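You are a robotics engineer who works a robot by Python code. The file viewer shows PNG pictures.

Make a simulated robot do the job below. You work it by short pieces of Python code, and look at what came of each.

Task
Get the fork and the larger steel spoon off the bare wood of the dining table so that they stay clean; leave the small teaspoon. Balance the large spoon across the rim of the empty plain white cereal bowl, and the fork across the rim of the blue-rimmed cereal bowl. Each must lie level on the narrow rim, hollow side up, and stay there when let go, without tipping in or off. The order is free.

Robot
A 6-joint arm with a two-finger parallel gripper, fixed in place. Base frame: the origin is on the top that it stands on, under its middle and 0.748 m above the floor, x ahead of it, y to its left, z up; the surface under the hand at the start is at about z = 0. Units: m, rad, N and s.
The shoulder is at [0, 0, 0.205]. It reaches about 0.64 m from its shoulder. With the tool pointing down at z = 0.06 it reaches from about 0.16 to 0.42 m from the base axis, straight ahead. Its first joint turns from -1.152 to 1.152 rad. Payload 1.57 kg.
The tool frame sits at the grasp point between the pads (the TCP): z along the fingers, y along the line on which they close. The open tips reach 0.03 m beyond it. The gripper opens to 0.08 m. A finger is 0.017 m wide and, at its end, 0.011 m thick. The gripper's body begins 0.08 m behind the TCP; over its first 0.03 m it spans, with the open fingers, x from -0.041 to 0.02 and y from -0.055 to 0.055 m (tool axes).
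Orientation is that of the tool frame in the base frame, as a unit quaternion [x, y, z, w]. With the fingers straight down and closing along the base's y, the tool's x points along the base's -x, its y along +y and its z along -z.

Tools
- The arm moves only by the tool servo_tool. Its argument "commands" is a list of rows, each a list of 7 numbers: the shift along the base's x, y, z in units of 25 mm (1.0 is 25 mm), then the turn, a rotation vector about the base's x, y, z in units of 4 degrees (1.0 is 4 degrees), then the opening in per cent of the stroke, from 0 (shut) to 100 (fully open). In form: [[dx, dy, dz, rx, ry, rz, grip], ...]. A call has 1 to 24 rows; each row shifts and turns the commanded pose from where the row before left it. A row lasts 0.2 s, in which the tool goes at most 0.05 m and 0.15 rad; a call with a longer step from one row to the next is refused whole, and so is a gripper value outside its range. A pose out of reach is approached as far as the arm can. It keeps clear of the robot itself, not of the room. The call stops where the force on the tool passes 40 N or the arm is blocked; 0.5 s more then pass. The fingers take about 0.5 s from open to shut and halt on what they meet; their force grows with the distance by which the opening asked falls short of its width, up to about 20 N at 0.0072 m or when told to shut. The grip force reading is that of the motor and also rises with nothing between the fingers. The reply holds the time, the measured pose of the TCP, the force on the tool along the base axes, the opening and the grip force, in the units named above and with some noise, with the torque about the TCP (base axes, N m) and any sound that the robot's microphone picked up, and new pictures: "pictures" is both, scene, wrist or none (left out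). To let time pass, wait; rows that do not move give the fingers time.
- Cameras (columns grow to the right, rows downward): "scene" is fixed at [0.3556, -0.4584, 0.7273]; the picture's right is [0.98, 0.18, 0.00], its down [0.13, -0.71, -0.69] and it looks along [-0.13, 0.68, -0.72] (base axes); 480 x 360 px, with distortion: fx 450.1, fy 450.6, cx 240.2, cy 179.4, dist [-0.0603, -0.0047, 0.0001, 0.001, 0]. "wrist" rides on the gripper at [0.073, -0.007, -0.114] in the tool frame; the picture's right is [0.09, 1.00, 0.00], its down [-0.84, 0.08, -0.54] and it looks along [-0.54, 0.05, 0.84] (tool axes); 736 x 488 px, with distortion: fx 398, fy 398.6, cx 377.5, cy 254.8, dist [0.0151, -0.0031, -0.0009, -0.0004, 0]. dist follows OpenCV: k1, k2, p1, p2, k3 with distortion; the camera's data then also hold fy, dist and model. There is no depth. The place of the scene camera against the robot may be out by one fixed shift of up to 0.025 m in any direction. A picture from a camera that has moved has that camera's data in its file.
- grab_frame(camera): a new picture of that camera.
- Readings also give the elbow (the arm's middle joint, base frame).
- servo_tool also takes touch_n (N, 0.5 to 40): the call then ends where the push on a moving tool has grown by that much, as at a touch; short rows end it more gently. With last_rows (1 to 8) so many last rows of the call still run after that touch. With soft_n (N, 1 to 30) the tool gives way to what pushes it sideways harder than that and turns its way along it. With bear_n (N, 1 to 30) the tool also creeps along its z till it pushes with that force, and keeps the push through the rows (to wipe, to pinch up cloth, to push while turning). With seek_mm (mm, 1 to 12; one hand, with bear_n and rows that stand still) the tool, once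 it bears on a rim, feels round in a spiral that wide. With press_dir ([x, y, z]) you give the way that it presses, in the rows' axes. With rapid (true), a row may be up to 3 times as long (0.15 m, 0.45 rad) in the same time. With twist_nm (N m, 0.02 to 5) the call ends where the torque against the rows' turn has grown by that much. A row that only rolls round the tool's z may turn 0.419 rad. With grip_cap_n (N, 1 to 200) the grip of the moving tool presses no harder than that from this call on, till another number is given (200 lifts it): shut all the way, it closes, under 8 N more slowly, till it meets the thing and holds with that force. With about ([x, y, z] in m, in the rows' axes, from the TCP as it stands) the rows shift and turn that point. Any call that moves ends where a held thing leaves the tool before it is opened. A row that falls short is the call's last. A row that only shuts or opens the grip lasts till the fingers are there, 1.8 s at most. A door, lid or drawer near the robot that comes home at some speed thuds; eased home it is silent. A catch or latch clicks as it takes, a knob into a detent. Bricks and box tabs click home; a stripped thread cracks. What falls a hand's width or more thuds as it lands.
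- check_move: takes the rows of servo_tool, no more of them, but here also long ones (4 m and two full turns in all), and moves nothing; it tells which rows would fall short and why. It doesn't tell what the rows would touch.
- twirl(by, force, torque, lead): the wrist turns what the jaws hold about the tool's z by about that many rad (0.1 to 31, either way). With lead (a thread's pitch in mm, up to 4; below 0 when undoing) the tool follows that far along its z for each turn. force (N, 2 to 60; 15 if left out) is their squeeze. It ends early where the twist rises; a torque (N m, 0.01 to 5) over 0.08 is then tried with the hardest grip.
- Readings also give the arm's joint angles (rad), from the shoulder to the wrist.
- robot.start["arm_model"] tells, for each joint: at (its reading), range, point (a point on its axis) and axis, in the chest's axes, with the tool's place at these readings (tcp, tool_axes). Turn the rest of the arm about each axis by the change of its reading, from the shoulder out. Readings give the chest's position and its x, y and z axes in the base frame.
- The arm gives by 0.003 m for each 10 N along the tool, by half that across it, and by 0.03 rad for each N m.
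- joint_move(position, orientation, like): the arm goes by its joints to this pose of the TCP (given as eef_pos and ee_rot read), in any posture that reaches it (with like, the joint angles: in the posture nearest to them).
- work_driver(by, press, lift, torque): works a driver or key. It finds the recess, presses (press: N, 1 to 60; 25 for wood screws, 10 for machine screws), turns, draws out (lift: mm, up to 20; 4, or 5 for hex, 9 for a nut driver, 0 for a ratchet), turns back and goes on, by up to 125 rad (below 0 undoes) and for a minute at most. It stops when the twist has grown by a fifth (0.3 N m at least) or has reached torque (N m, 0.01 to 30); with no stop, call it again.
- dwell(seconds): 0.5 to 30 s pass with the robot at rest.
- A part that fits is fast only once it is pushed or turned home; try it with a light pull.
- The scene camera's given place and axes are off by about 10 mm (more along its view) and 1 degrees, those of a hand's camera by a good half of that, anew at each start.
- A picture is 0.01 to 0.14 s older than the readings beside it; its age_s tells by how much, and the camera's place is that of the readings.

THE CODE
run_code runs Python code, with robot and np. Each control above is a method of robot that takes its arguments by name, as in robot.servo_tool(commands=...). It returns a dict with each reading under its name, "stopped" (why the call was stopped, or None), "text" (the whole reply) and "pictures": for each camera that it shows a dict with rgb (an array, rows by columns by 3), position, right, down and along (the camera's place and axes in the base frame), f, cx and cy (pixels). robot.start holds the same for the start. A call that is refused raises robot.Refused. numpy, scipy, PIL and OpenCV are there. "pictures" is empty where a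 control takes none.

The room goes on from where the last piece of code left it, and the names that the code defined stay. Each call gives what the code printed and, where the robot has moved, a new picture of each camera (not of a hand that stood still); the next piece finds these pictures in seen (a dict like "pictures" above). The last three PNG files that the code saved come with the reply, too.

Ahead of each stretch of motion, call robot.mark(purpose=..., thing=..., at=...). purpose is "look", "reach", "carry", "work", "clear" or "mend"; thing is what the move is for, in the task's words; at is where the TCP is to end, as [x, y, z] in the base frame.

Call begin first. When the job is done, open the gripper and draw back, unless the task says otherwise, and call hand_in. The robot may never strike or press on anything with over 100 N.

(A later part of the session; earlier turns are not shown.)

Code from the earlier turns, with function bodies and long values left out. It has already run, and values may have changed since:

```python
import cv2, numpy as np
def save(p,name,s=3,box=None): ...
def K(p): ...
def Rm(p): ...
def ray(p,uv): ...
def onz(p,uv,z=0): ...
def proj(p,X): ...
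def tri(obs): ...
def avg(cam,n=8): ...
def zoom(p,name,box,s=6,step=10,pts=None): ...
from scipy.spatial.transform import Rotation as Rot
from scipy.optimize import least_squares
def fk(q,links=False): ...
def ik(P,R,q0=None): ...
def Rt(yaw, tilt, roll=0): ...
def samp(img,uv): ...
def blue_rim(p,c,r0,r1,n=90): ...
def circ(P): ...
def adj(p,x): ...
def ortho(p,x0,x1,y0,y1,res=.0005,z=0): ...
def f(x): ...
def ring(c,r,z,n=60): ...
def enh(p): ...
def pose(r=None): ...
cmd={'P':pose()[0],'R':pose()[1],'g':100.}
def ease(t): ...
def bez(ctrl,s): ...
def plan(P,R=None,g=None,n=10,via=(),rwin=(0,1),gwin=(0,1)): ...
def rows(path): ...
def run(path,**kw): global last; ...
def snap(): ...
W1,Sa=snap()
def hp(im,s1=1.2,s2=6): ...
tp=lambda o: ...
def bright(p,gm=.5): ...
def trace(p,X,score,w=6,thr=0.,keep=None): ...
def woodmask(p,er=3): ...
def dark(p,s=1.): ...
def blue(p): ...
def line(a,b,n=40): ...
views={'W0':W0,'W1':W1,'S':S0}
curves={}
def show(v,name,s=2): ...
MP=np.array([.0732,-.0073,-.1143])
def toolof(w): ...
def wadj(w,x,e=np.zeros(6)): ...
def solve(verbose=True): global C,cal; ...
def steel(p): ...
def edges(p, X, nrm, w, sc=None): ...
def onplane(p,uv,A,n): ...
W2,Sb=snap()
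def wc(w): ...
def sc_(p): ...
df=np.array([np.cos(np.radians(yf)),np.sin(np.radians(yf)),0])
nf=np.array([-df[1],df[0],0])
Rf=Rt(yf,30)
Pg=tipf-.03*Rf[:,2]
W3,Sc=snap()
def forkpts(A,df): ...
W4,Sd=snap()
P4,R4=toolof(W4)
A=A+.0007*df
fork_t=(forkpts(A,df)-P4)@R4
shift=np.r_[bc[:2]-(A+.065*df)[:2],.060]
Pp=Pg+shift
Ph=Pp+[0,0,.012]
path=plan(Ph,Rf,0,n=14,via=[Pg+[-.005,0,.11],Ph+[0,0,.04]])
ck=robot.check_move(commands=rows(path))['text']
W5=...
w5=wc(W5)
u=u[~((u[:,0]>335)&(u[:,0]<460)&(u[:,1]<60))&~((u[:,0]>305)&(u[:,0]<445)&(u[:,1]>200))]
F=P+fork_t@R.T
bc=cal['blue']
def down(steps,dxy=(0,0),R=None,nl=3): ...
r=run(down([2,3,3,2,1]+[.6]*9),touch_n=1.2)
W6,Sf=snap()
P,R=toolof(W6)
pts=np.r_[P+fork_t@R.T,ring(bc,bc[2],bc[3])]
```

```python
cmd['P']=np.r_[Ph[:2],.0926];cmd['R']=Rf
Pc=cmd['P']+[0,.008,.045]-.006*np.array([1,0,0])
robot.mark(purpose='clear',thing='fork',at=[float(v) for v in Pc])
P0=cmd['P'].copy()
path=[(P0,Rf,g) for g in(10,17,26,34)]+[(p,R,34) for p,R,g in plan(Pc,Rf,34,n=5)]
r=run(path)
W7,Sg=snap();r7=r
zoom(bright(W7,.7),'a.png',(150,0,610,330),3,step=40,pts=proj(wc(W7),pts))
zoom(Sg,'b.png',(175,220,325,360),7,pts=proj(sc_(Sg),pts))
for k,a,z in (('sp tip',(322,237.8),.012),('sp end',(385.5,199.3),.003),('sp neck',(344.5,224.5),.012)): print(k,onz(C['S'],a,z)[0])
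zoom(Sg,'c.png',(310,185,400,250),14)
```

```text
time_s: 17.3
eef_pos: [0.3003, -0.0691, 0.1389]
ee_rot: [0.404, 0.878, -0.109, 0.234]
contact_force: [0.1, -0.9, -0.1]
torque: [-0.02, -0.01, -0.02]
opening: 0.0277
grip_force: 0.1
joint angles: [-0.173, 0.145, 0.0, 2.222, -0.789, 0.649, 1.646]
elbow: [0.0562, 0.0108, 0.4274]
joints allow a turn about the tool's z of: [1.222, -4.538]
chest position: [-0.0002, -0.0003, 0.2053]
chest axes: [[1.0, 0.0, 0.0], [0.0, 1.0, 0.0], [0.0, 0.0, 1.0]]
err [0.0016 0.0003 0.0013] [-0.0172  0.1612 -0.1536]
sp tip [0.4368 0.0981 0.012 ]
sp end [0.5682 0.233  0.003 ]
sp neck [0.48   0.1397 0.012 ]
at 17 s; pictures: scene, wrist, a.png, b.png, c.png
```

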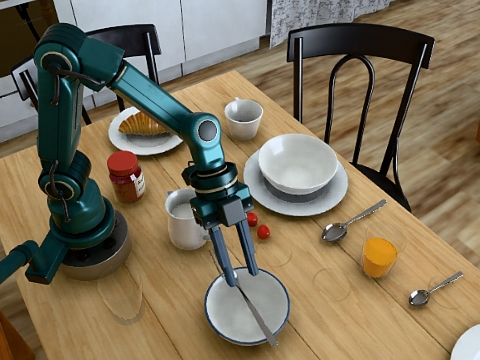

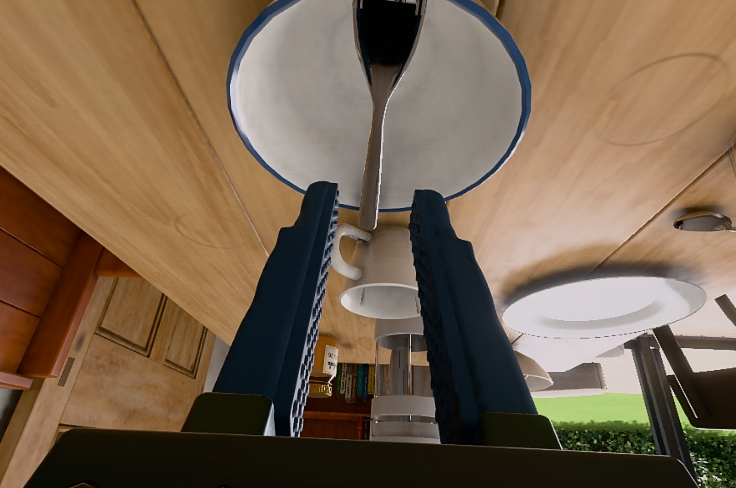

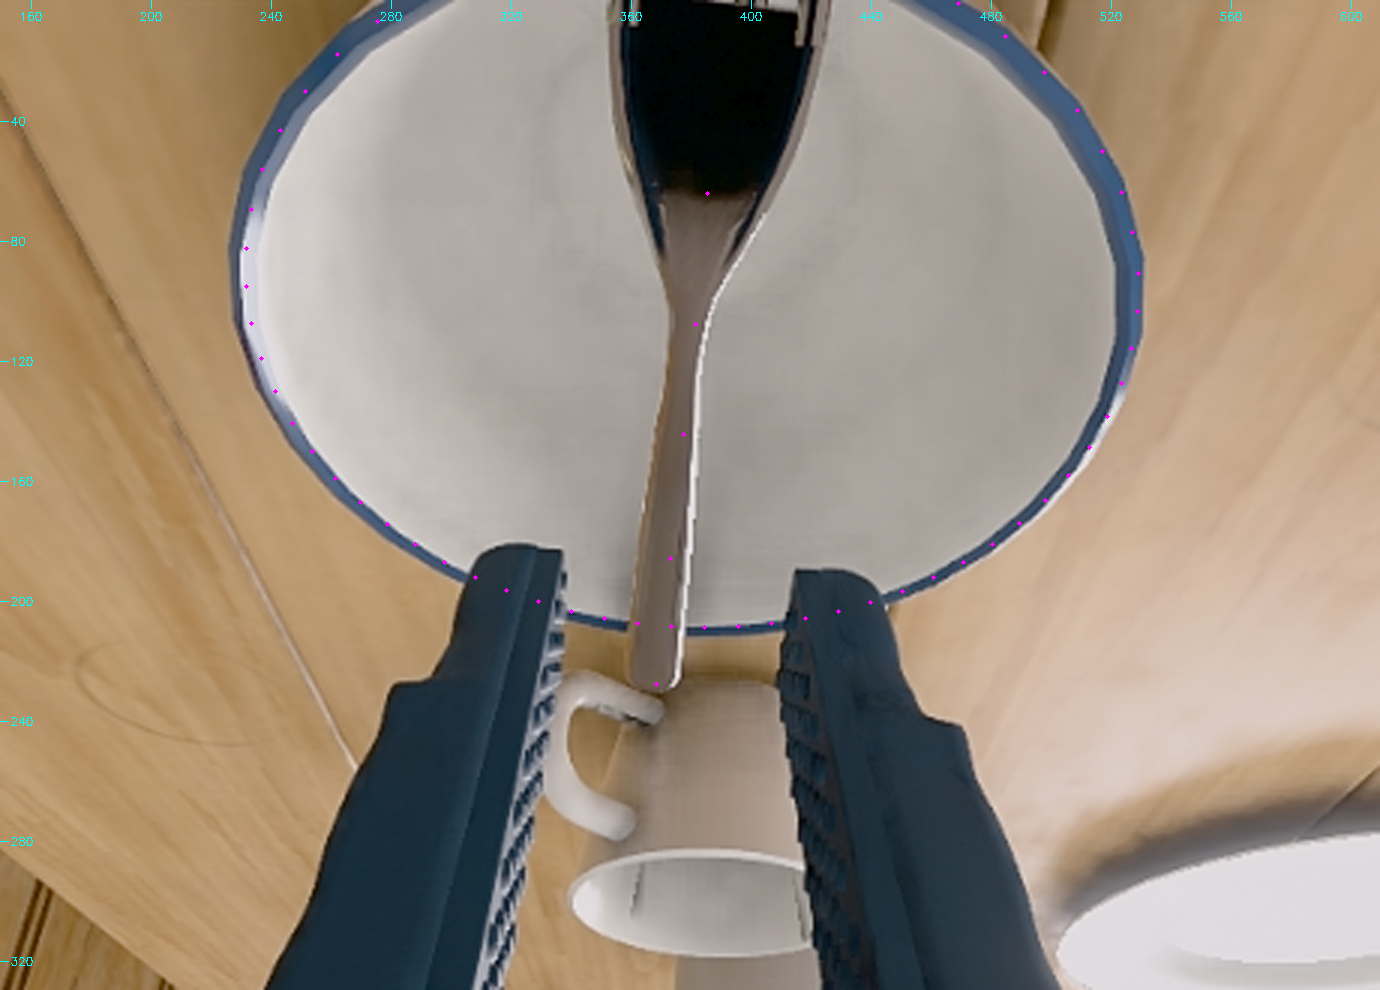

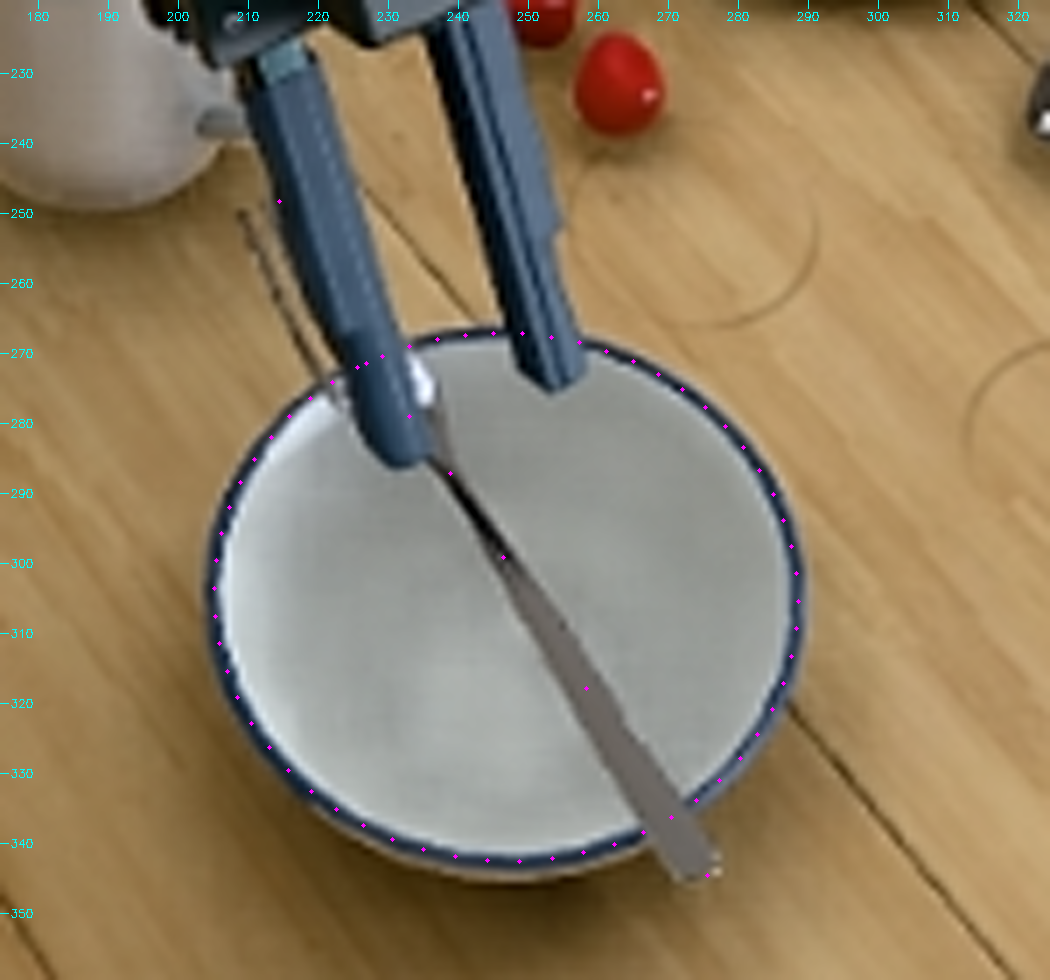

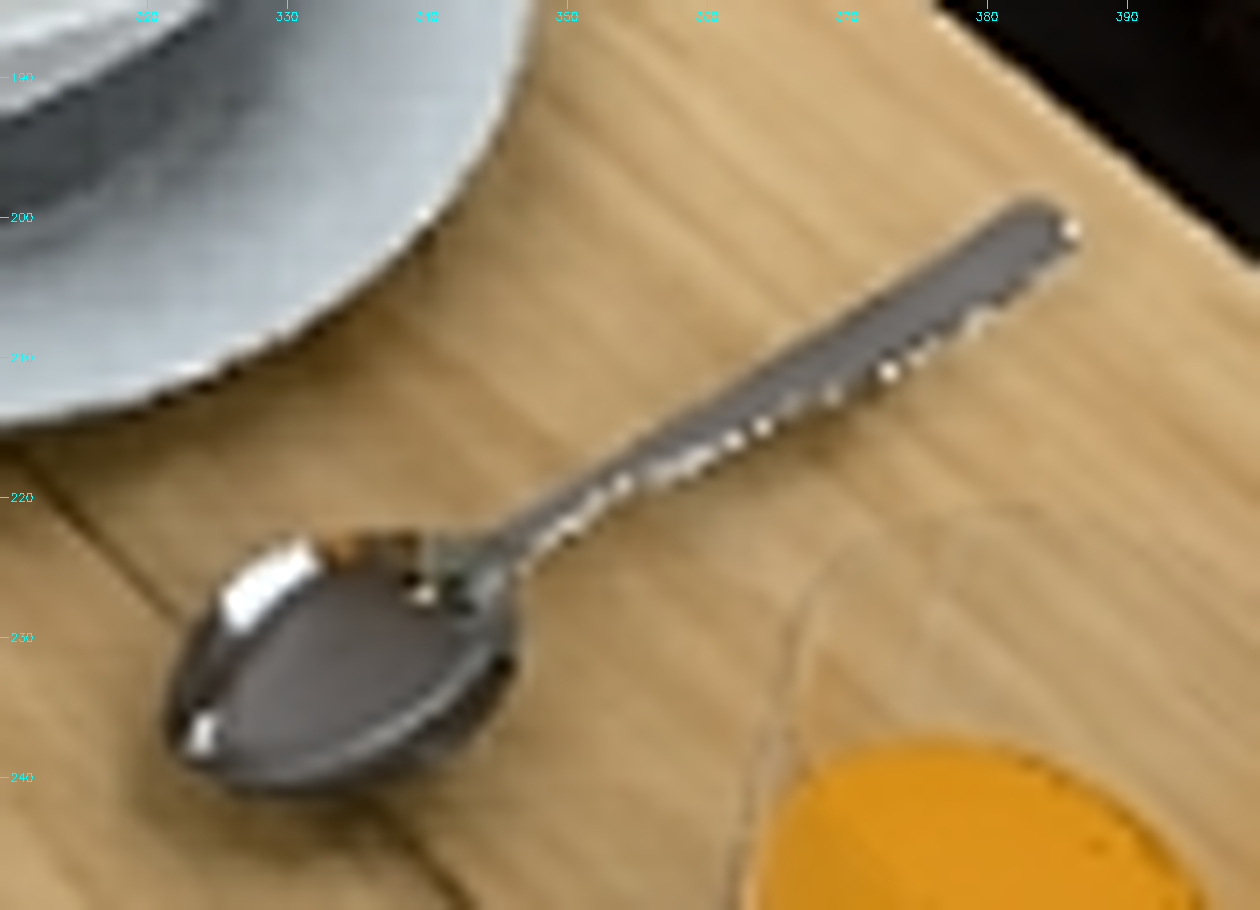

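```python
T=np.array([.4368,.0981,0]);ys=45.8;ds=np.array([np.cos(np.radians(ys)),np.sin(np.radians(ys)),0]);ns=np.array([-ds[1],ds[0],0])
tips=T+.087*ds+[0,0,.0055]
for tl in(29,30,31,32,34):
    R=Rt(ys,tl);print(tl,ik(tips-.03*R[:,2],R,[-.27,1.2,0,.7,.35,.8,-.7]))
Rs=Rt(ys,31);Pgs=tips-.03*Rs[:,2];Ph=Pgs-.03*ds+[0,0,.027]
path=plan(Ph,Rs,34,n=17,via=[cmd['P']+[.045,.04,.025],Ph-.06*ds+[0,0,.05]],rwin=(0,.85))
q=r7['joint angles']
for p,R,g in path:
    q,e=ik(p,R,q);print(q,'tip',p+.03*R[:,2],'cam',p+R@MP)
print(robot.check_move(commands=rows(path))['text'],np.linalg.norm(np.array(rows(path))[:,3:6],axis=1).max()*4)
```

```text
29 (array([-0.2723,  1.3601,  0.    ,  0.3273,  0.289 ,  1.0265, -0.6237]), np.float64(2.181091873438443e-08))
30 (array([-0.267 ,  1.3067,  0.    ,  0.4484,  0.3174,  0.9493, -0.6608]), np.float64(3.884331043098575e-08))
31 (array([-0.2616,  1.2727,  0.    ,  0.5282,  0.3451,  0.8941, -0.694 ]), np.float64(7.104170240877701e-08))
32 (array([-0.2561,  1.2468,  0.    ,  0.5909,  0.3737,  0.8484, -0.7271]), np.float64(4.407551183986304e-11))
34 (array([-0.2446,  1.2081,  0.    ,  0.6885,  0.4353,  0.7733, -0.7959]), np.float64(2.0050692553127994e-12))
[-0.1733  0.1414  0.      2.233  -0.8019  0.6319  1.6427] tip [ 0.3099 -0.0795  0.1122] cam [0.2141 0.0166 0.2006]
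[-0.1704  0.1333  0.      2.234  -0.7978  0.6062  1.5841] tip [ 0.3141 -0.0756  0.1139] cam [0.2128 0.0148 0.2022]
[-0.166   0.1251  0.      2.2317 -0.7847  0.5641  1.4852] tip [ 0.321  -0.0687  0.116 ] cam [0.2117 0.0119 0.2041]
[-0.1616  0.1242  0.      2.2206 -0.7526  0.5082  1.3424] tip [ 0.3307 -0.0583  0.1176] cam [0.2121 0.0082 0.2056]
[-0.1593  0.1385  0.      2.1929 -0.6842  0.445   1.1468] tip [ 0.343  -0.0439  0.1178] cam [0.2156 0.0042 0.2056]
[-0.1618  0.1753  0.      2.1375 -0.5532  0.3883  0.8802] tip [ 0.3574 -0.0257  0.116 ] cam [0.2236 0.0004 0.2035]
[-0.1678  0.2385  0.      2.0418 -0.3378  0.3601  0.5263] tip [ 0.3734 -0.0044  0.1116] cam [ 0.2369 -0.0023  0.1988]
[-0.17    0.326   0.      1.9058 -0.0761  0.3775  0.1254] tip [0.3901 0.0191 0.1046] cam [ 0.2552 -0.0032  0.1915]
[-0.1673  0.4304  0.      1.7494  0.1463  0.433  -0.23  ] tip [0.4067 0.0432 0.0954] cam [ 0.2775 -0.002   0.182 ]
[-0.1661  0.544   0.      1.5869  0.2934  0.5085 -0.494 ] tip [0.4224 0.0664 0.0846] cam [0.3019 0.0013 0.1711]
[-0.1695  0.6596  0.      1.4233  0.3766  0.5901 -0.6713] tip [0.4366 0.0872 0.0733] cam [0.3259 0.0064 0.1595]
[-0.1766  0.7697  0.      1.265   0.4169  0.6677 -0.7796] tip [0.4488 0.1047 0.0621] cam [0.3473 0.0124 0.1483]
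[-0.1862  0.8666  0.      1.1236  0.4308  0.7315 -0.8341] tip [0.4588 0.1184 0.0521] cam [0.3644 0.0188 0.1381]
[-0.1977  0.9419  0.      1.0147  0.4287  0.7714 -0.8449] tip [0.4666 0.1281 0.0438] cam [0.3758 0.0251 0.1298]
[-0.2102  0.9903  0.      0.9492  0.4175  0.7836 -0.8247] tip [0.4722 0.1344 0.0376] cam [0.3818 0.031  0.1236]
[-0.2175  1.0193  0.      0.9101  0.4098  0.7901 -0.8102] tip [0.4755 0.1378 0.0338] cam [0.3851 0.0345 0.1198]
[-0.2198  1.0291  0.      0.8968  0.4072  0.7925 -0.8054] tip [0.4765 0.139  0.0325] cam [0.3862 0.0356 0.1185]
every row is in reach 10.299553980843097
at 17 s; pictures: scene, wrist
```

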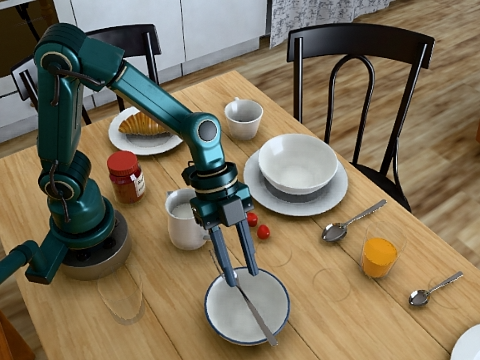

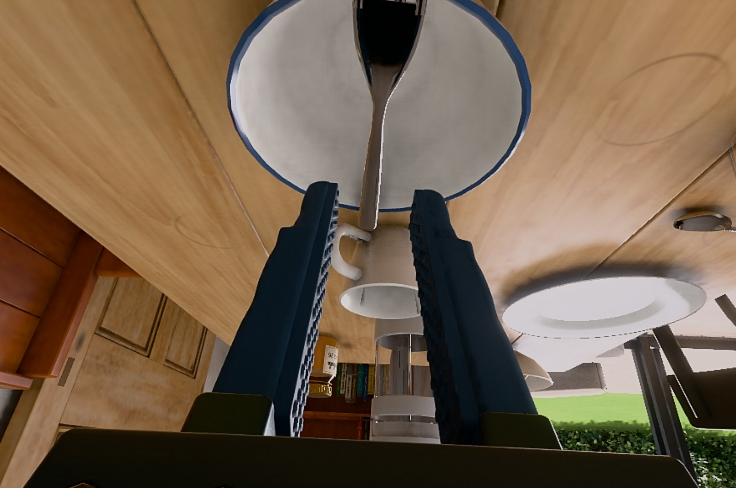

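```python
Rs=Rt(ys,32);Pgs=tips-.03*Rs[:,2];Ph=Pgs-.03*ds+[0,0,.027]
path=plan(Ph,Rs,34,n=21,via=[cmd['P']+[.045,.04,.025],Ph-.06*ds+[0,0,.05]],rwin=(0,.9))
robot.mark(purpose='reach',thing='large steel spoon',at=[float(v) for v in Pgs])
r=run(path)
W8,Sh=snap();r8=r
sp=np.array([T+s_*ds+[0,0,z] for s_,z in((0,.012),(.06,.012),(.087,.009),(.188,.003))])
zoom(bright(W8,.7),'a.png',(230,0,530,330),4,step=20,pts=proj(wc(W8),sp))
zoom(bright(W8,.7),'b.png',(0,0,736,488),2,step=40,pts=proj(wc(W8),ring(cal['white'],cal['white'][2],cal['white'][3])))
save(Sh,'c.png',3)
```

```text
time_s: 21.9
eef_pos: [0.4652, 0.1272, 0.0588]
ee_rot: [-0.374, 0.885, 0.107, 0.255]
contact_force: [0.0, -0.1, -0.3]
torque: [0.01, -0.01, -0.01]
opening: 0.0277
grip_force: 0.0
joint angles: [-0.215, 1.018, 0.0, 0.922, 0.431, 0.768, -0.831]
elbow: [0.2018, 0.0443, 0.3042]
joints allow a turn about the tool's z of: [3.84, -2.094]
chest position: [-0.0002, -0.0003, 0.2053]
chest axes: [[1.0, 0.0, 0.0], [0.0, 1.0, 0.0], [0.0, 0.0, 1.0]]
err [-0.0003 -0.0004  0.0009] [ 0.0281 -0.1353 -0.0045]
at 22 s; pictures: scene, wrist, a.png, b.png, c.png
```

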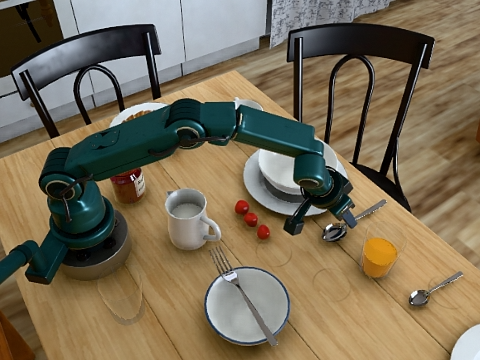

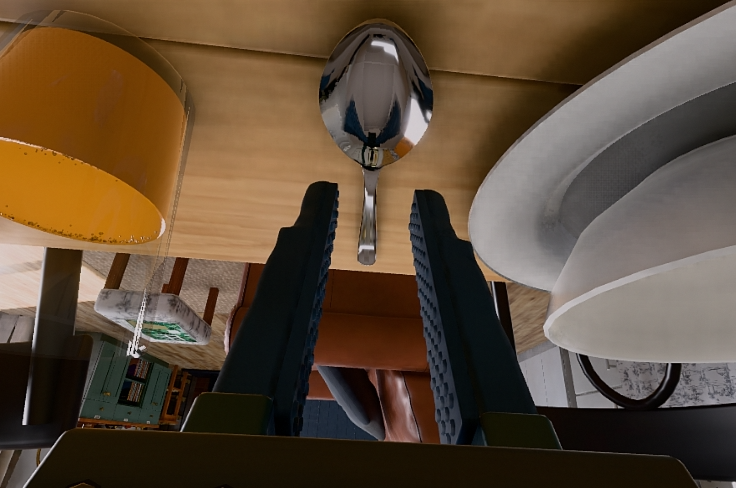

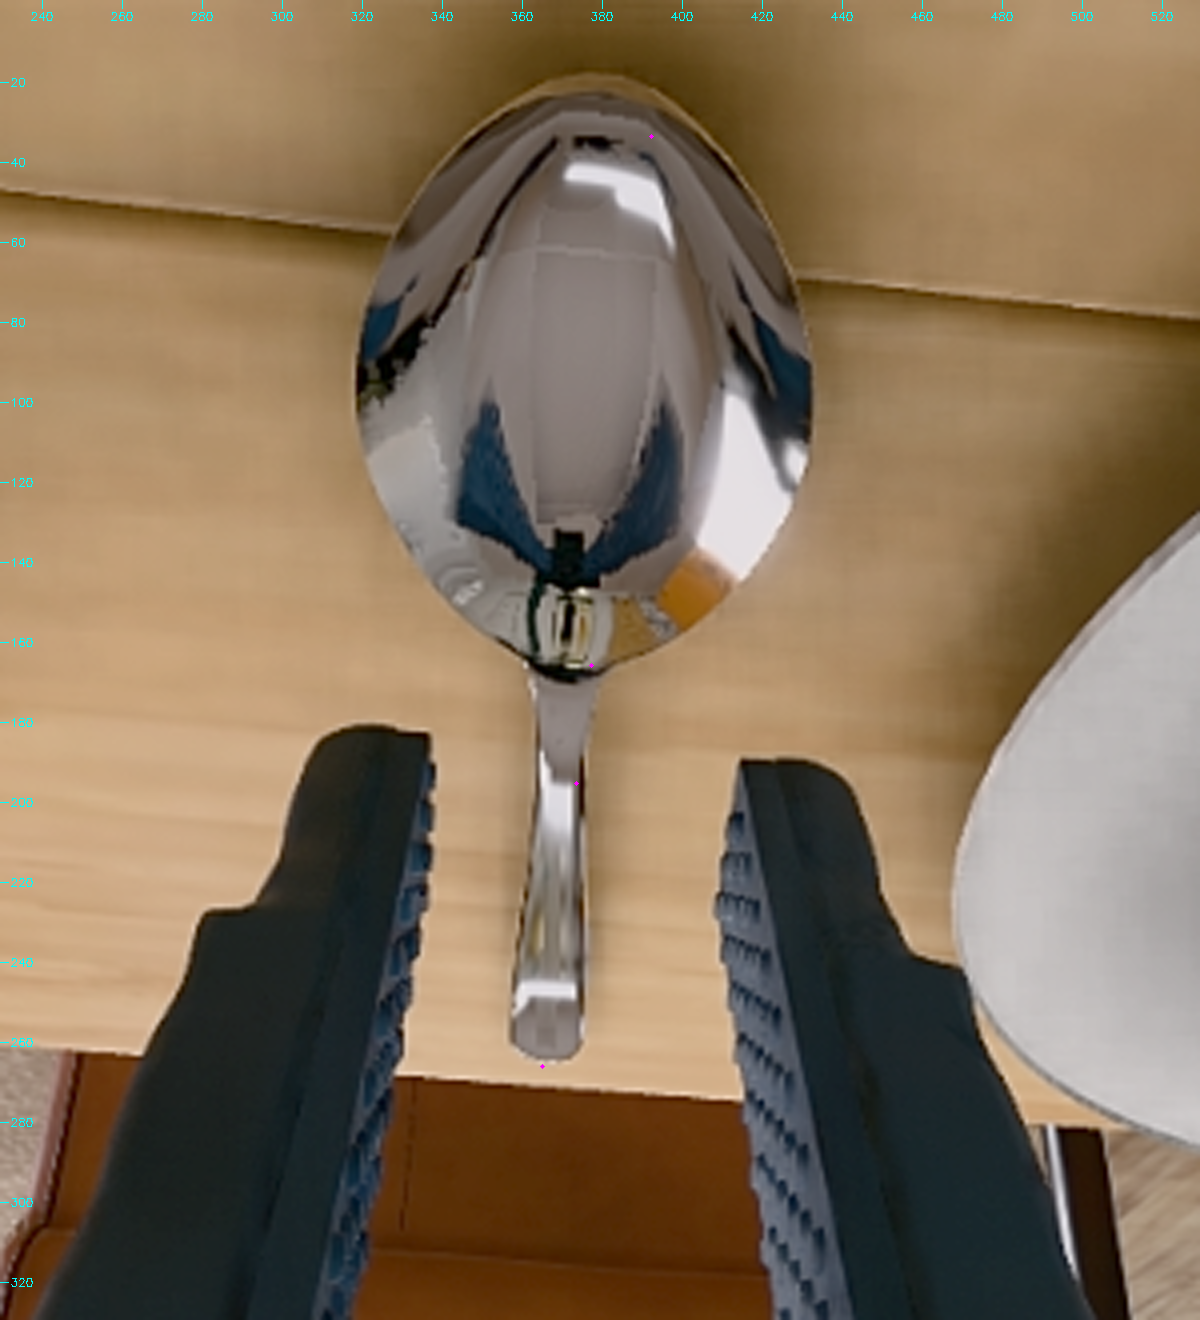

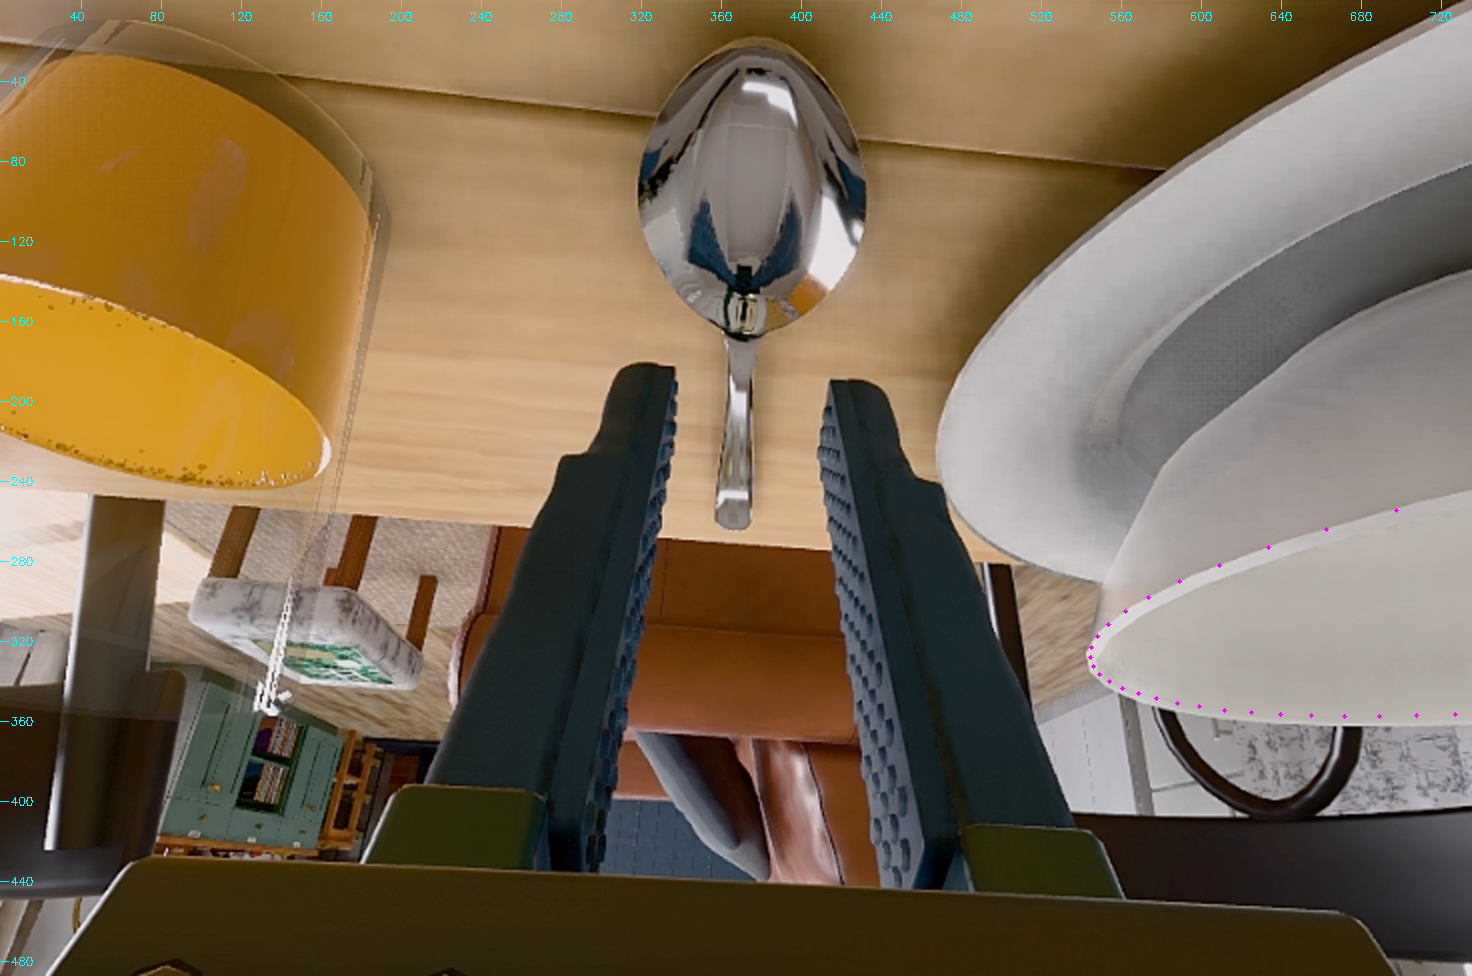

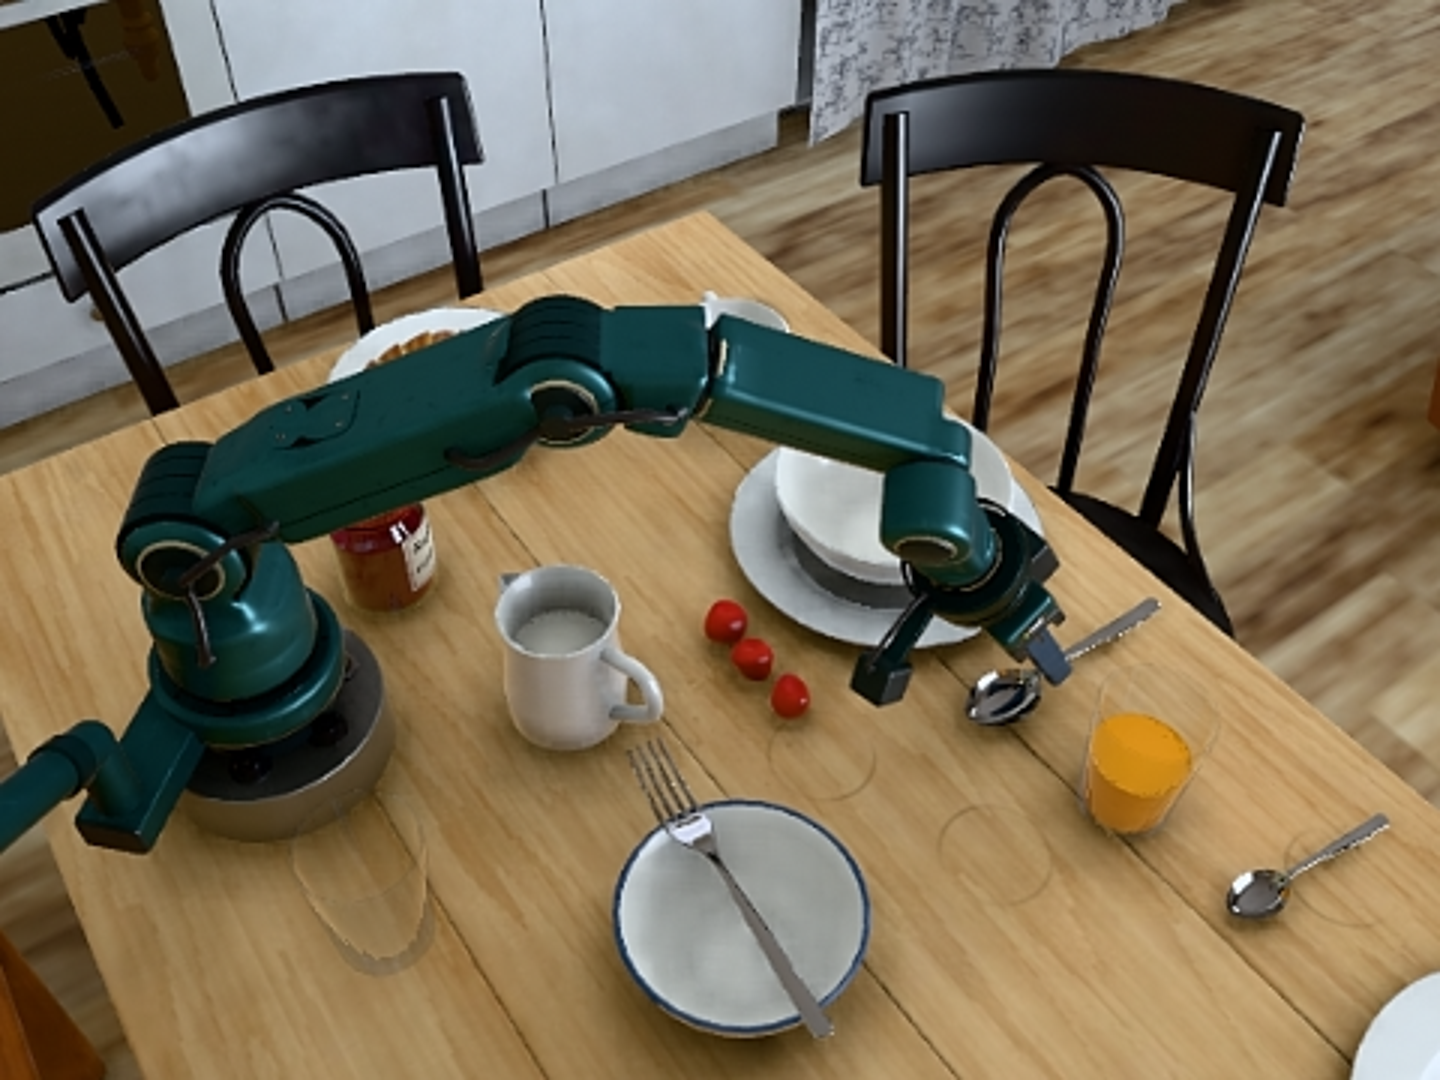

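```python
views['W8']=W8
w8=wc(W8)
curves['seamA','W8']=trace(w8,line(*onz(w8,[(160,39),(570,83)]),40),dark(W8,2),6,.05)
u=curves['seamA','W8'];curves['seamA','W8']=u[(u[:,0]<315)|(u[:,0]>440)]
curves['white','W8']=trace(w8,ring(cal['white'],cal['white'][2],cal['white'][3],200),-dark(W8,2),8,.02)
u=curves['white','W8'];curves['white','W8']=np.r_[u[u[:,1]<322],[(600,354.5),(640,359),(680,360.5),(720,360)]]
solve(False);print(cal['white'],cal['w'],cal['eW8'],cal['tz'])
w8=C['W8'];S=C['S']
for k,a,b in(('tip',(322,237.8),(379,19.5)),('neck',(344.8,224.7),(370.5,170)),('end',(385.5,199.3),(366,264.5))): print(k,tri([(S,a),(w8,b)]))
zoom(bright(W1,.7),'a.png',(490,0,736,70),6,step=20)
zoom(bright(W2,.7),'b.png',(550,0,736,70),7,step=20)
zoom(bright(W8,.8),'c.png',(530,230,736,375),7,step=20,pts=curves['white','W8'])
```

```text
[0.368  0.2533 0.0827 0.0667] [ 0.0022  0.0029  0.0066  0.0004 -0.0013  0.0097] [ 0.0004  0.0006  0.0002 -0.0005 -0.0004  0.0006] [-0.0002]
tip (array([0.4355, 0.0911, 0.0186]), [array([-0.3,  0.4]), array([0.1, 4.5])])
neck (array([0.4798, 0.1374, 0.0152]), [array([-0. , -0.7]), array([-1.8, -2.7])])
end (array([0.5681, 0.2341, 0.001 ]), [array([-0.1, -0.1]), array([-0.3, -0.3])])
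at 22 s; pictures: a.png, b.png, c.png
```

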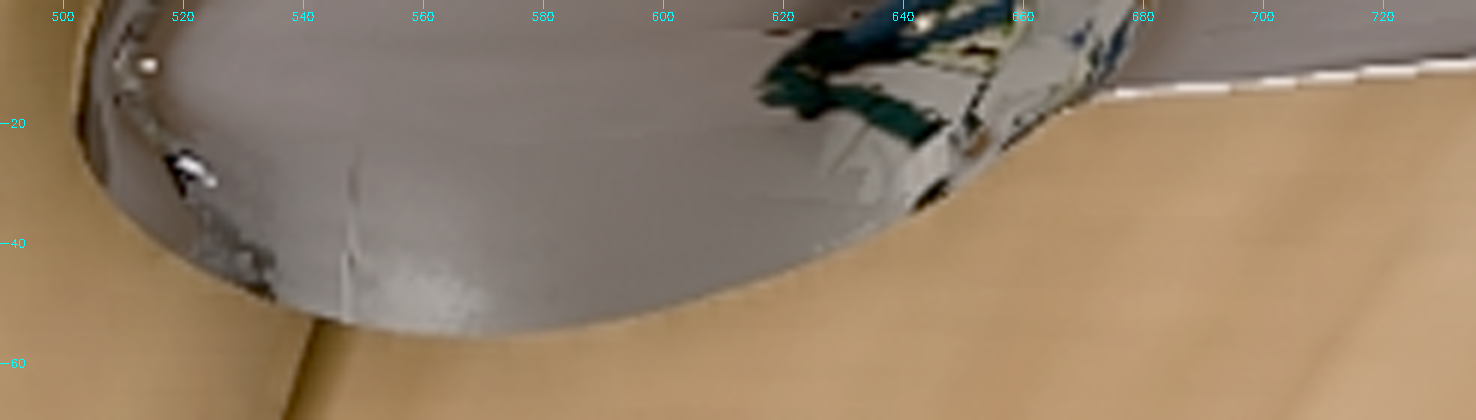

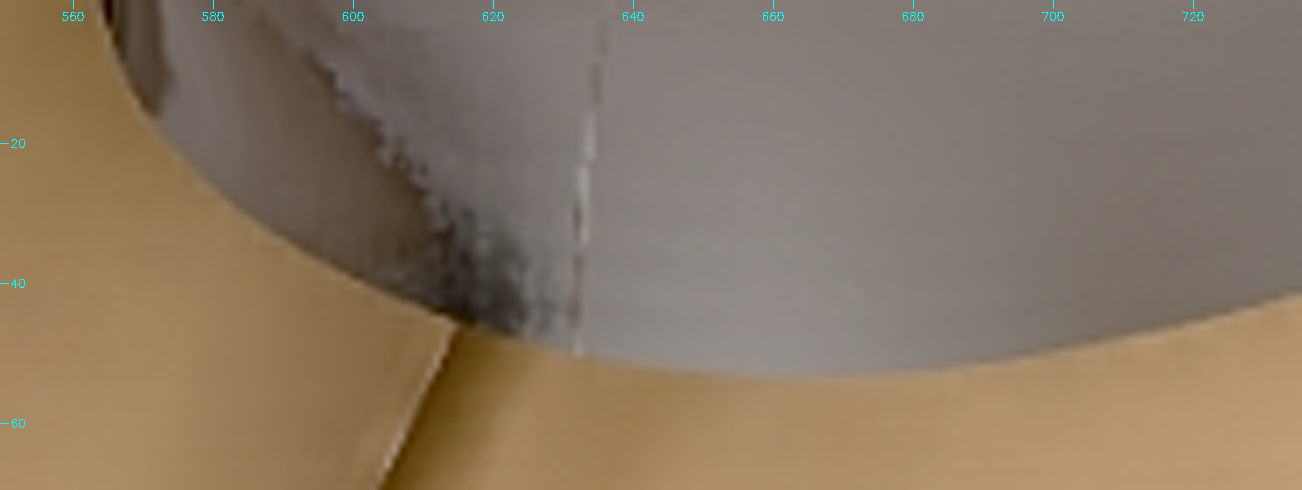

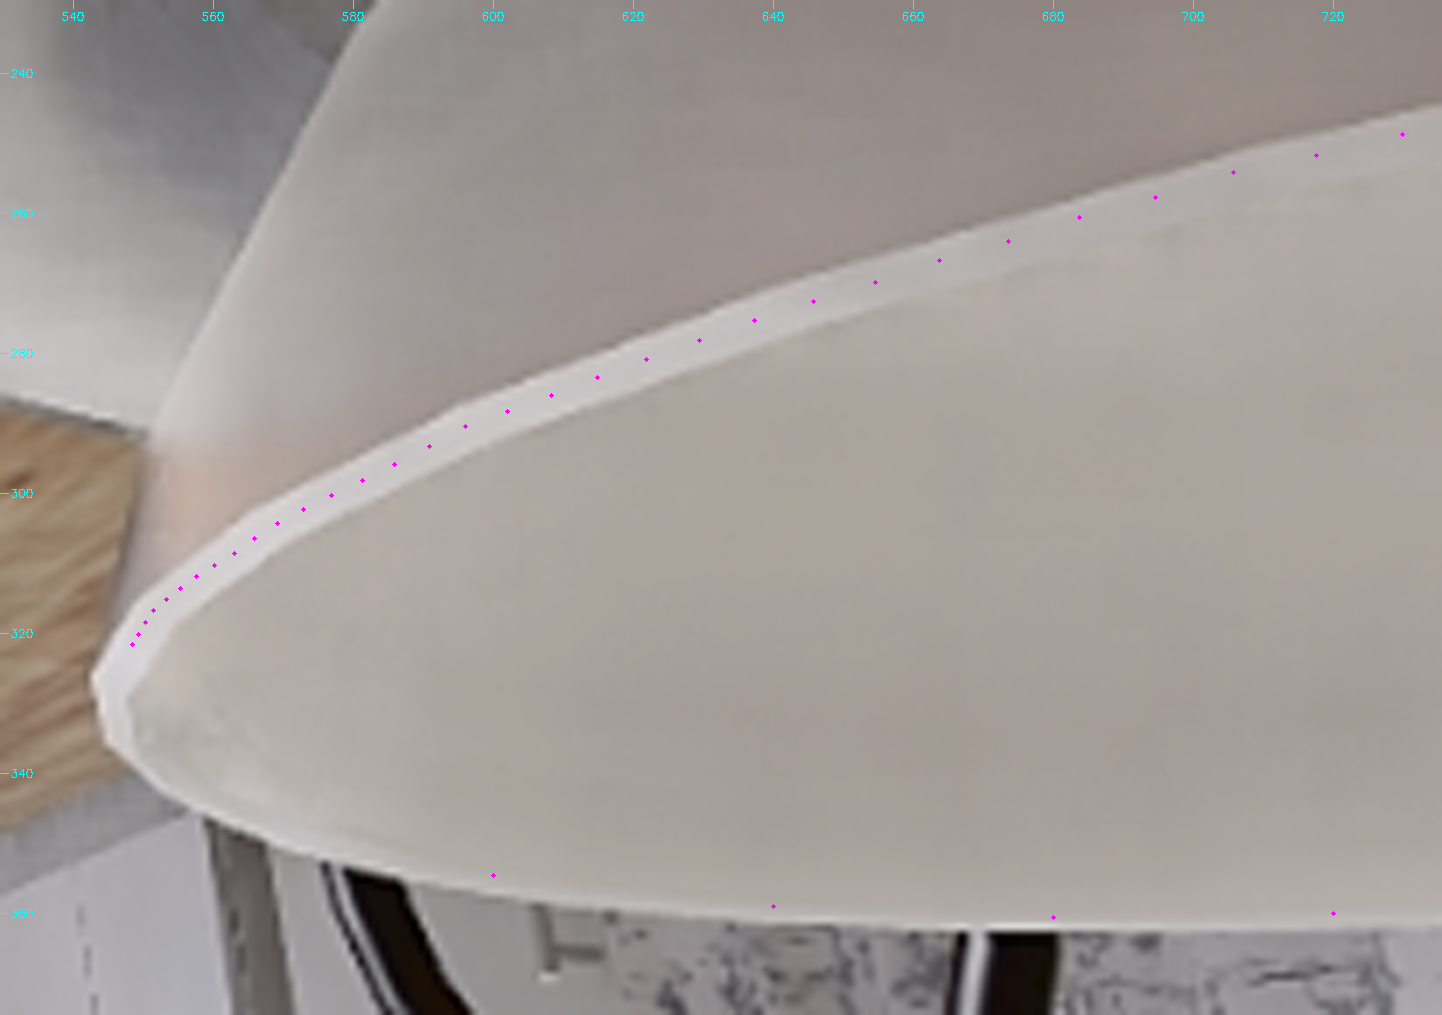

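```python
ol={'W8':[(379,22),(361,25),(347,34.5),(333,51),(323,70),(318.3,95),(322,118),(331,136),(345,153),(357,162),(387,165),(400,158),(415,144),(427,125),(432.8,100),(430,75),(421,53),(408,36),(395,26)],
'W1':[(502.5,20),(507,31),(520,43),(540,52),(570,55.5),(600,50.5),(630,41),(650,31),(665,21)],
'W2':[(566,5),(580,26),(600,40),(630,50),(665,53.5),(700,50),(730,43)],
'S':[(321.5,234),(324,228),(328,224.3),(333,222.8),(338,222.7)],
'W0':[(482,297),(485,304.5),(492,311.5),(500,315),(506,315.3)]}
def egg(x,n=400):
    cx,cy,cz,yaw,pit,a,b,e=x[:8];t=np.linspace(0,2*np.pi,n)
    L=np.c_[a*np.cos(t),b*np.sin(t)*(1+e*np.cos(t)),x[8]*np.cos(t)**2]
    return np.array([cx,cy,cz])+L@Rot.from_euler('ZY',[yaw,pit]).as_matrix().T
def f(x):
    E_=egg(x);o=[]
    for v,u in ol.items():
        c=proj(C[v],E_);u=np.array(u,float);d=u[:,None]-c[None,:-1];tt=np.diff(c,axis=0);l=np.clip((d*tt).sum(2)/(tt*tt).sum(1),0,1)
        dist=np.linalg.norm(d-l[...,None]*tt,axis=2);i=dist.argmin(1);k=np.arange(len(u));o+=list((d[k,i,0]*tt[i,1]-d[k,i,1]*tt[i,0])/np.linalg.norm(tt[i],axis=1)*(2 if v in('S','W0') else 1))
    return np.r_[o,x[8]/.002]
s2=least_squares(f,[.458,.115,.014,.82,0,.031,.02,.1,0],x_scale=[.01,.01,.01,.1,.1,.01,.01,.1,.01]);print(s2.x,np.degrees(s2.x[3:5]),np.round(s2.fun,1))
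Es=np.array([.5675,.2335,0]);Bc=np.r_[s2.x[:2],0];ds=(Es-Bc)/np.linalg.norm(Es-Bc);ns=np.array([-ds[1],ds[0],0]);ys=np.degrees(np.arctan2(ds[1],ds[0]));print(ys,np.linalg.norm(Es-Bc))
for uv in((347,223),(350,220.8),(355,217.6),(360,215),(365,212.6),(370,210),(375,207),(380,203.6),(384,200.6)):
    X=onplane(S,uv,Bc,ns)[0];c,w=edges(w8,X,ns,.012);print(uv,np.array([(X-Bc)@ds,X[2],c,w])*1000)
zoom(bright(W1,.8),'a.png',(490,255,680,315),7,step=20)
zoom(bright(W7,.7),'b.png',(660,195,736,245),14,step=20)
zoom(Sg,'c.png',(310,185,400,250),14,pts=proj(S,egg(s2.x,50)))
```

```text
[ 0.4595  0.1173  0.0142  0.8251  0.0804  0.0338  0.0188 -0.0209 -0.0014] [47.2749  4.6089] [-0.5 -0.2  1.   1.2 -0.1 -0.8  0.3  1.9  1.5 -0.3 -1.3  0.2  0.8 -0.5 -1.2 -0.3  0.5  0.5 -0.5  0.7  0.8  1.1  0.  -0.9 -0.1 -0.5 -0.6 -0.6 -1.6
 -0.1  0.2 -0.1 -0.8 -0.2  0.8  2.3  0.9 -0.3  0.6  1.8 -0.1 -0.5 -0.9 -0.6  0.6 -0.7]
47.10584170712835 0.15863381228335574
(347, 223) [37.2828 10.8348 -0.42    7.32  ]
(350, 220.8) [45.8697 11.5175  0.06    5.16  ]
(355, 217.6) [60.8682 10.757  -0.3     4.68  ]
(360, 215) [76.8512  7.5003  0.18    6.84  ]
(365, 212.6) [93.4362  3.3285 -0.12    6.72  ]
(370, 210) [110.128   -0.0957   1.74     7.08  ]
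(375, 207) [126.6005  -1.8815   0.66    11.16  ]
(380, 203.6) [142.773   -1.9767  -0.6     11.04  ]
(384, 200.6) [155.4536  -0.8444   0.12    11.04  ]
at 22 s; pictures: a.png, b.png, c.png
```

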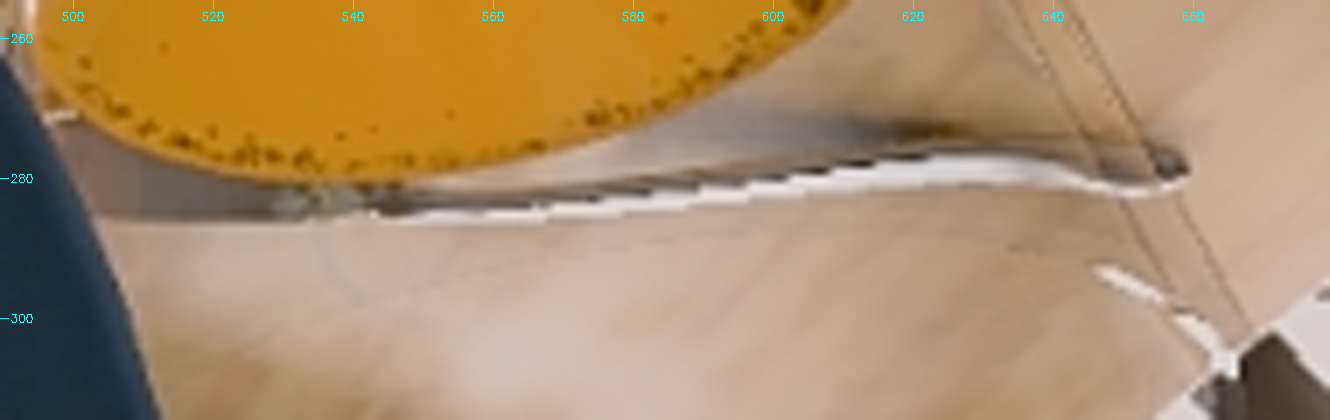

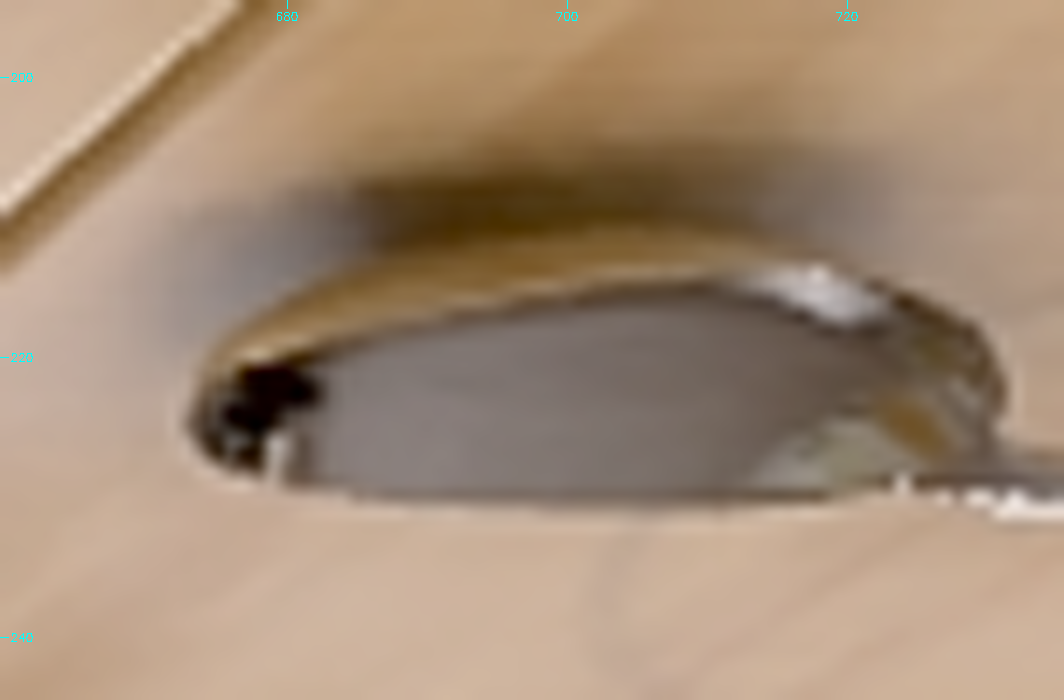

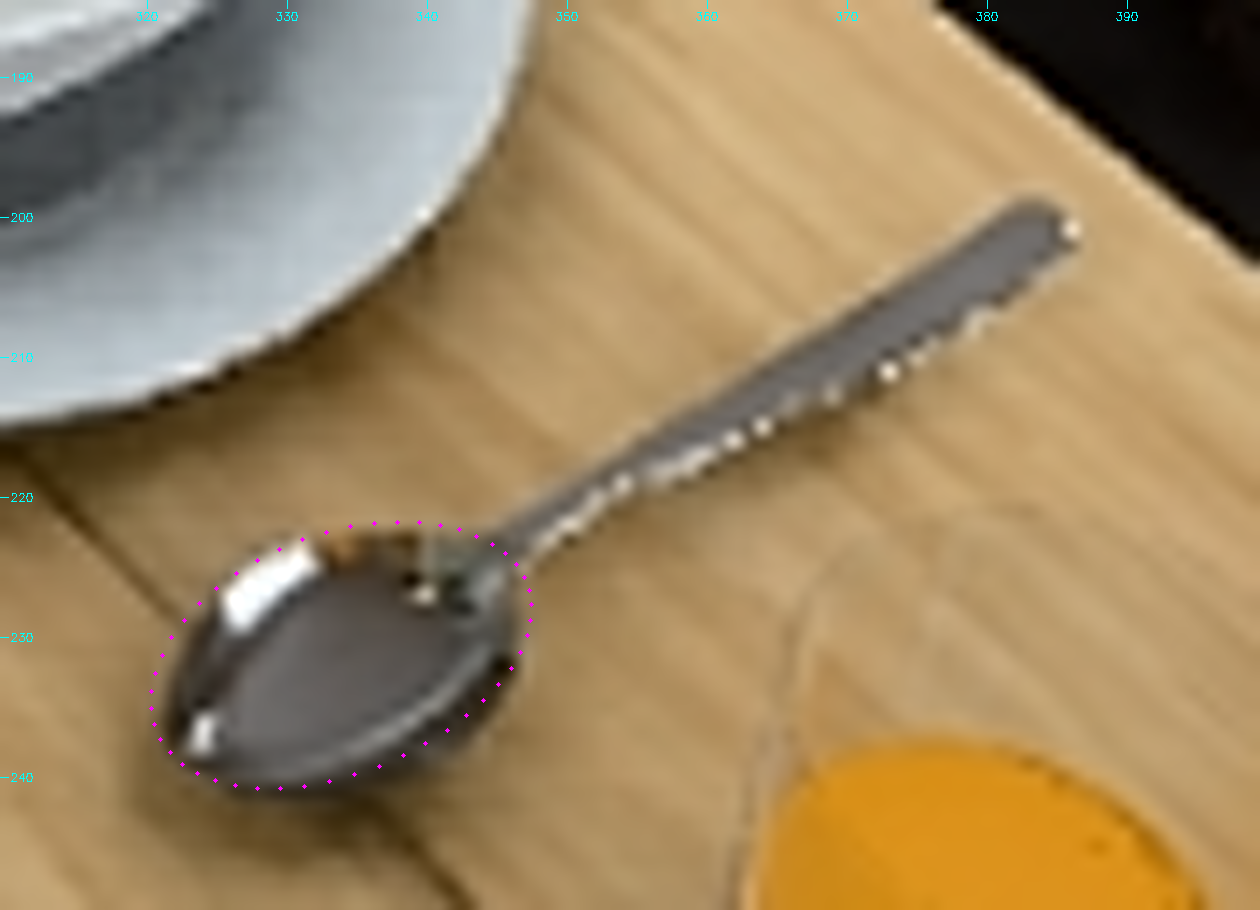

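```python
Rs=Rt(ys,32);tips=Bc+.056*ds+[0,0,.0062]
P,R=toolof(adj(W8,cal['eW8']));off=(P+.03*R[:,2])-(cmd['P']+.03*cmd['R'][:,2]);print('off',off)
Pgs=tips-.03*Rs[:,2]-off*.7
robot.mark(purpose='reach',thing='large steel spoon',at=[float(v) for v in Pgs])
P0,Ra=cmd['P'].copy(),cmd['R'].copy();rv=Rot.from_matrix(Rs@Ra.T).as_rotvec()
path=[(P0+(Pgs-P0)*t,Rot.from_rotvec(rv*min(1,2*t)).as_matrix()@Ra,34) for t in(.1,.23,.36,.49,.62,.75,.87,.96,1)]
r=run(path,touch_n=3)
W9=avg('wrist',3);Si=avg('scene',2)
dif=np.abs(Si['rgb'][195:212,368:390].astype(float)-Sh['rgb'][195:212,368:390]).mean();print('handle end change',dif)
P,R=toolof(W9);print('tip',P+.03*R[:,2],'want',tips)
if not r['stopped'] and dif<6:
    r=run([(Pgs,Rs,0)],grip_cap_n=15)
W10,Sj=snap();r10=r
def spts(): return np.r_[np.array([Bc+s_*ds+[0,0,z] for s_,z in((.003,0),(.046,.012),(.077,.009),(.12,.002),(.154,.004))]),egg(s2.x,30)]
zoom(bright(W9,.7),'a.png',(230,0,530,330),3,step=20,pts=proj(wc(W9),spts()))
zoom(bright(W10,.7),'b.png',(230,0,530,330),3,step=20,pts=proj(wc(W10),spts()))
zoom(Sj,'c.png',(280,160,420,290),7,pts=proj(sc_(Sj),spts()))
```

```text
off [0.0003 0.     0.0016]
time_s: 24.4
eef_pos: [0.485, 0.1463, 0.0302]
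ee_rot: [-0.384, 0.882, 0.109, 0.253]
contact_force: [0.7, 0.9, -0.7]
torque: [-0.01, -0.02, 0.0]
opening: 0.0277
grip_force: 0.1
joint angles: [-0.248, 1.255, 0.0, 0.569, 0.382, 0.871, -0.756]
elbow: [0.2171, 0.0518, 0.2557]
joints allow a turn about the tool's z of: [3.665, -2.269]
chest position: [-0.0002, -0.0003, 0.2053]
chest axes: [[1.0, 0.0, 0.0], [0.0, 1.0, 0.0], [0.0, 0.0, 1.0]]
err [-0.0016 -0.0003 -0.0004] [-0.1081 -0.058  -0.085 ]
handle end change 0.6033868092691622
tip [0.496  0.1597 0.0061] want [0.4976 0.1583 0.0062]
time_s: 25.3
eef_pos: [0.4851, 0.1462, 0.0303]
ee_rot: [-0.384, 0.882, 0.109, 0.253]
contact_force: [-0.7, 1.2, 0.1]
mean force: [-0.07, 0.02, 0.1]
torque: [-0.01, 0.0, 0.0]
opening: 0.0057
grip_force: 12.5
joint angles: [-0.246, 1.253, 0.0, 0.571, 0.384, 0.871, -0.756]
elbow: [0.2179, 0.0526, 0.2542]
joints allow a turn about the tool's z of: [3.665, -2.269]
chest position: [-0.0002, -0.0003, 0.2053]
chest axes: [[1.0, 0.0, 0.0], [0.0, 1.0, 0.0], [0.0, 0.0, 1.0]]
err [-0.0015 -0.0004 -0.0003] [-0.1081 -0.058  -0.085 ]
at 25 s; pictures: scene, wrist, a.png, b.png, c.png
```

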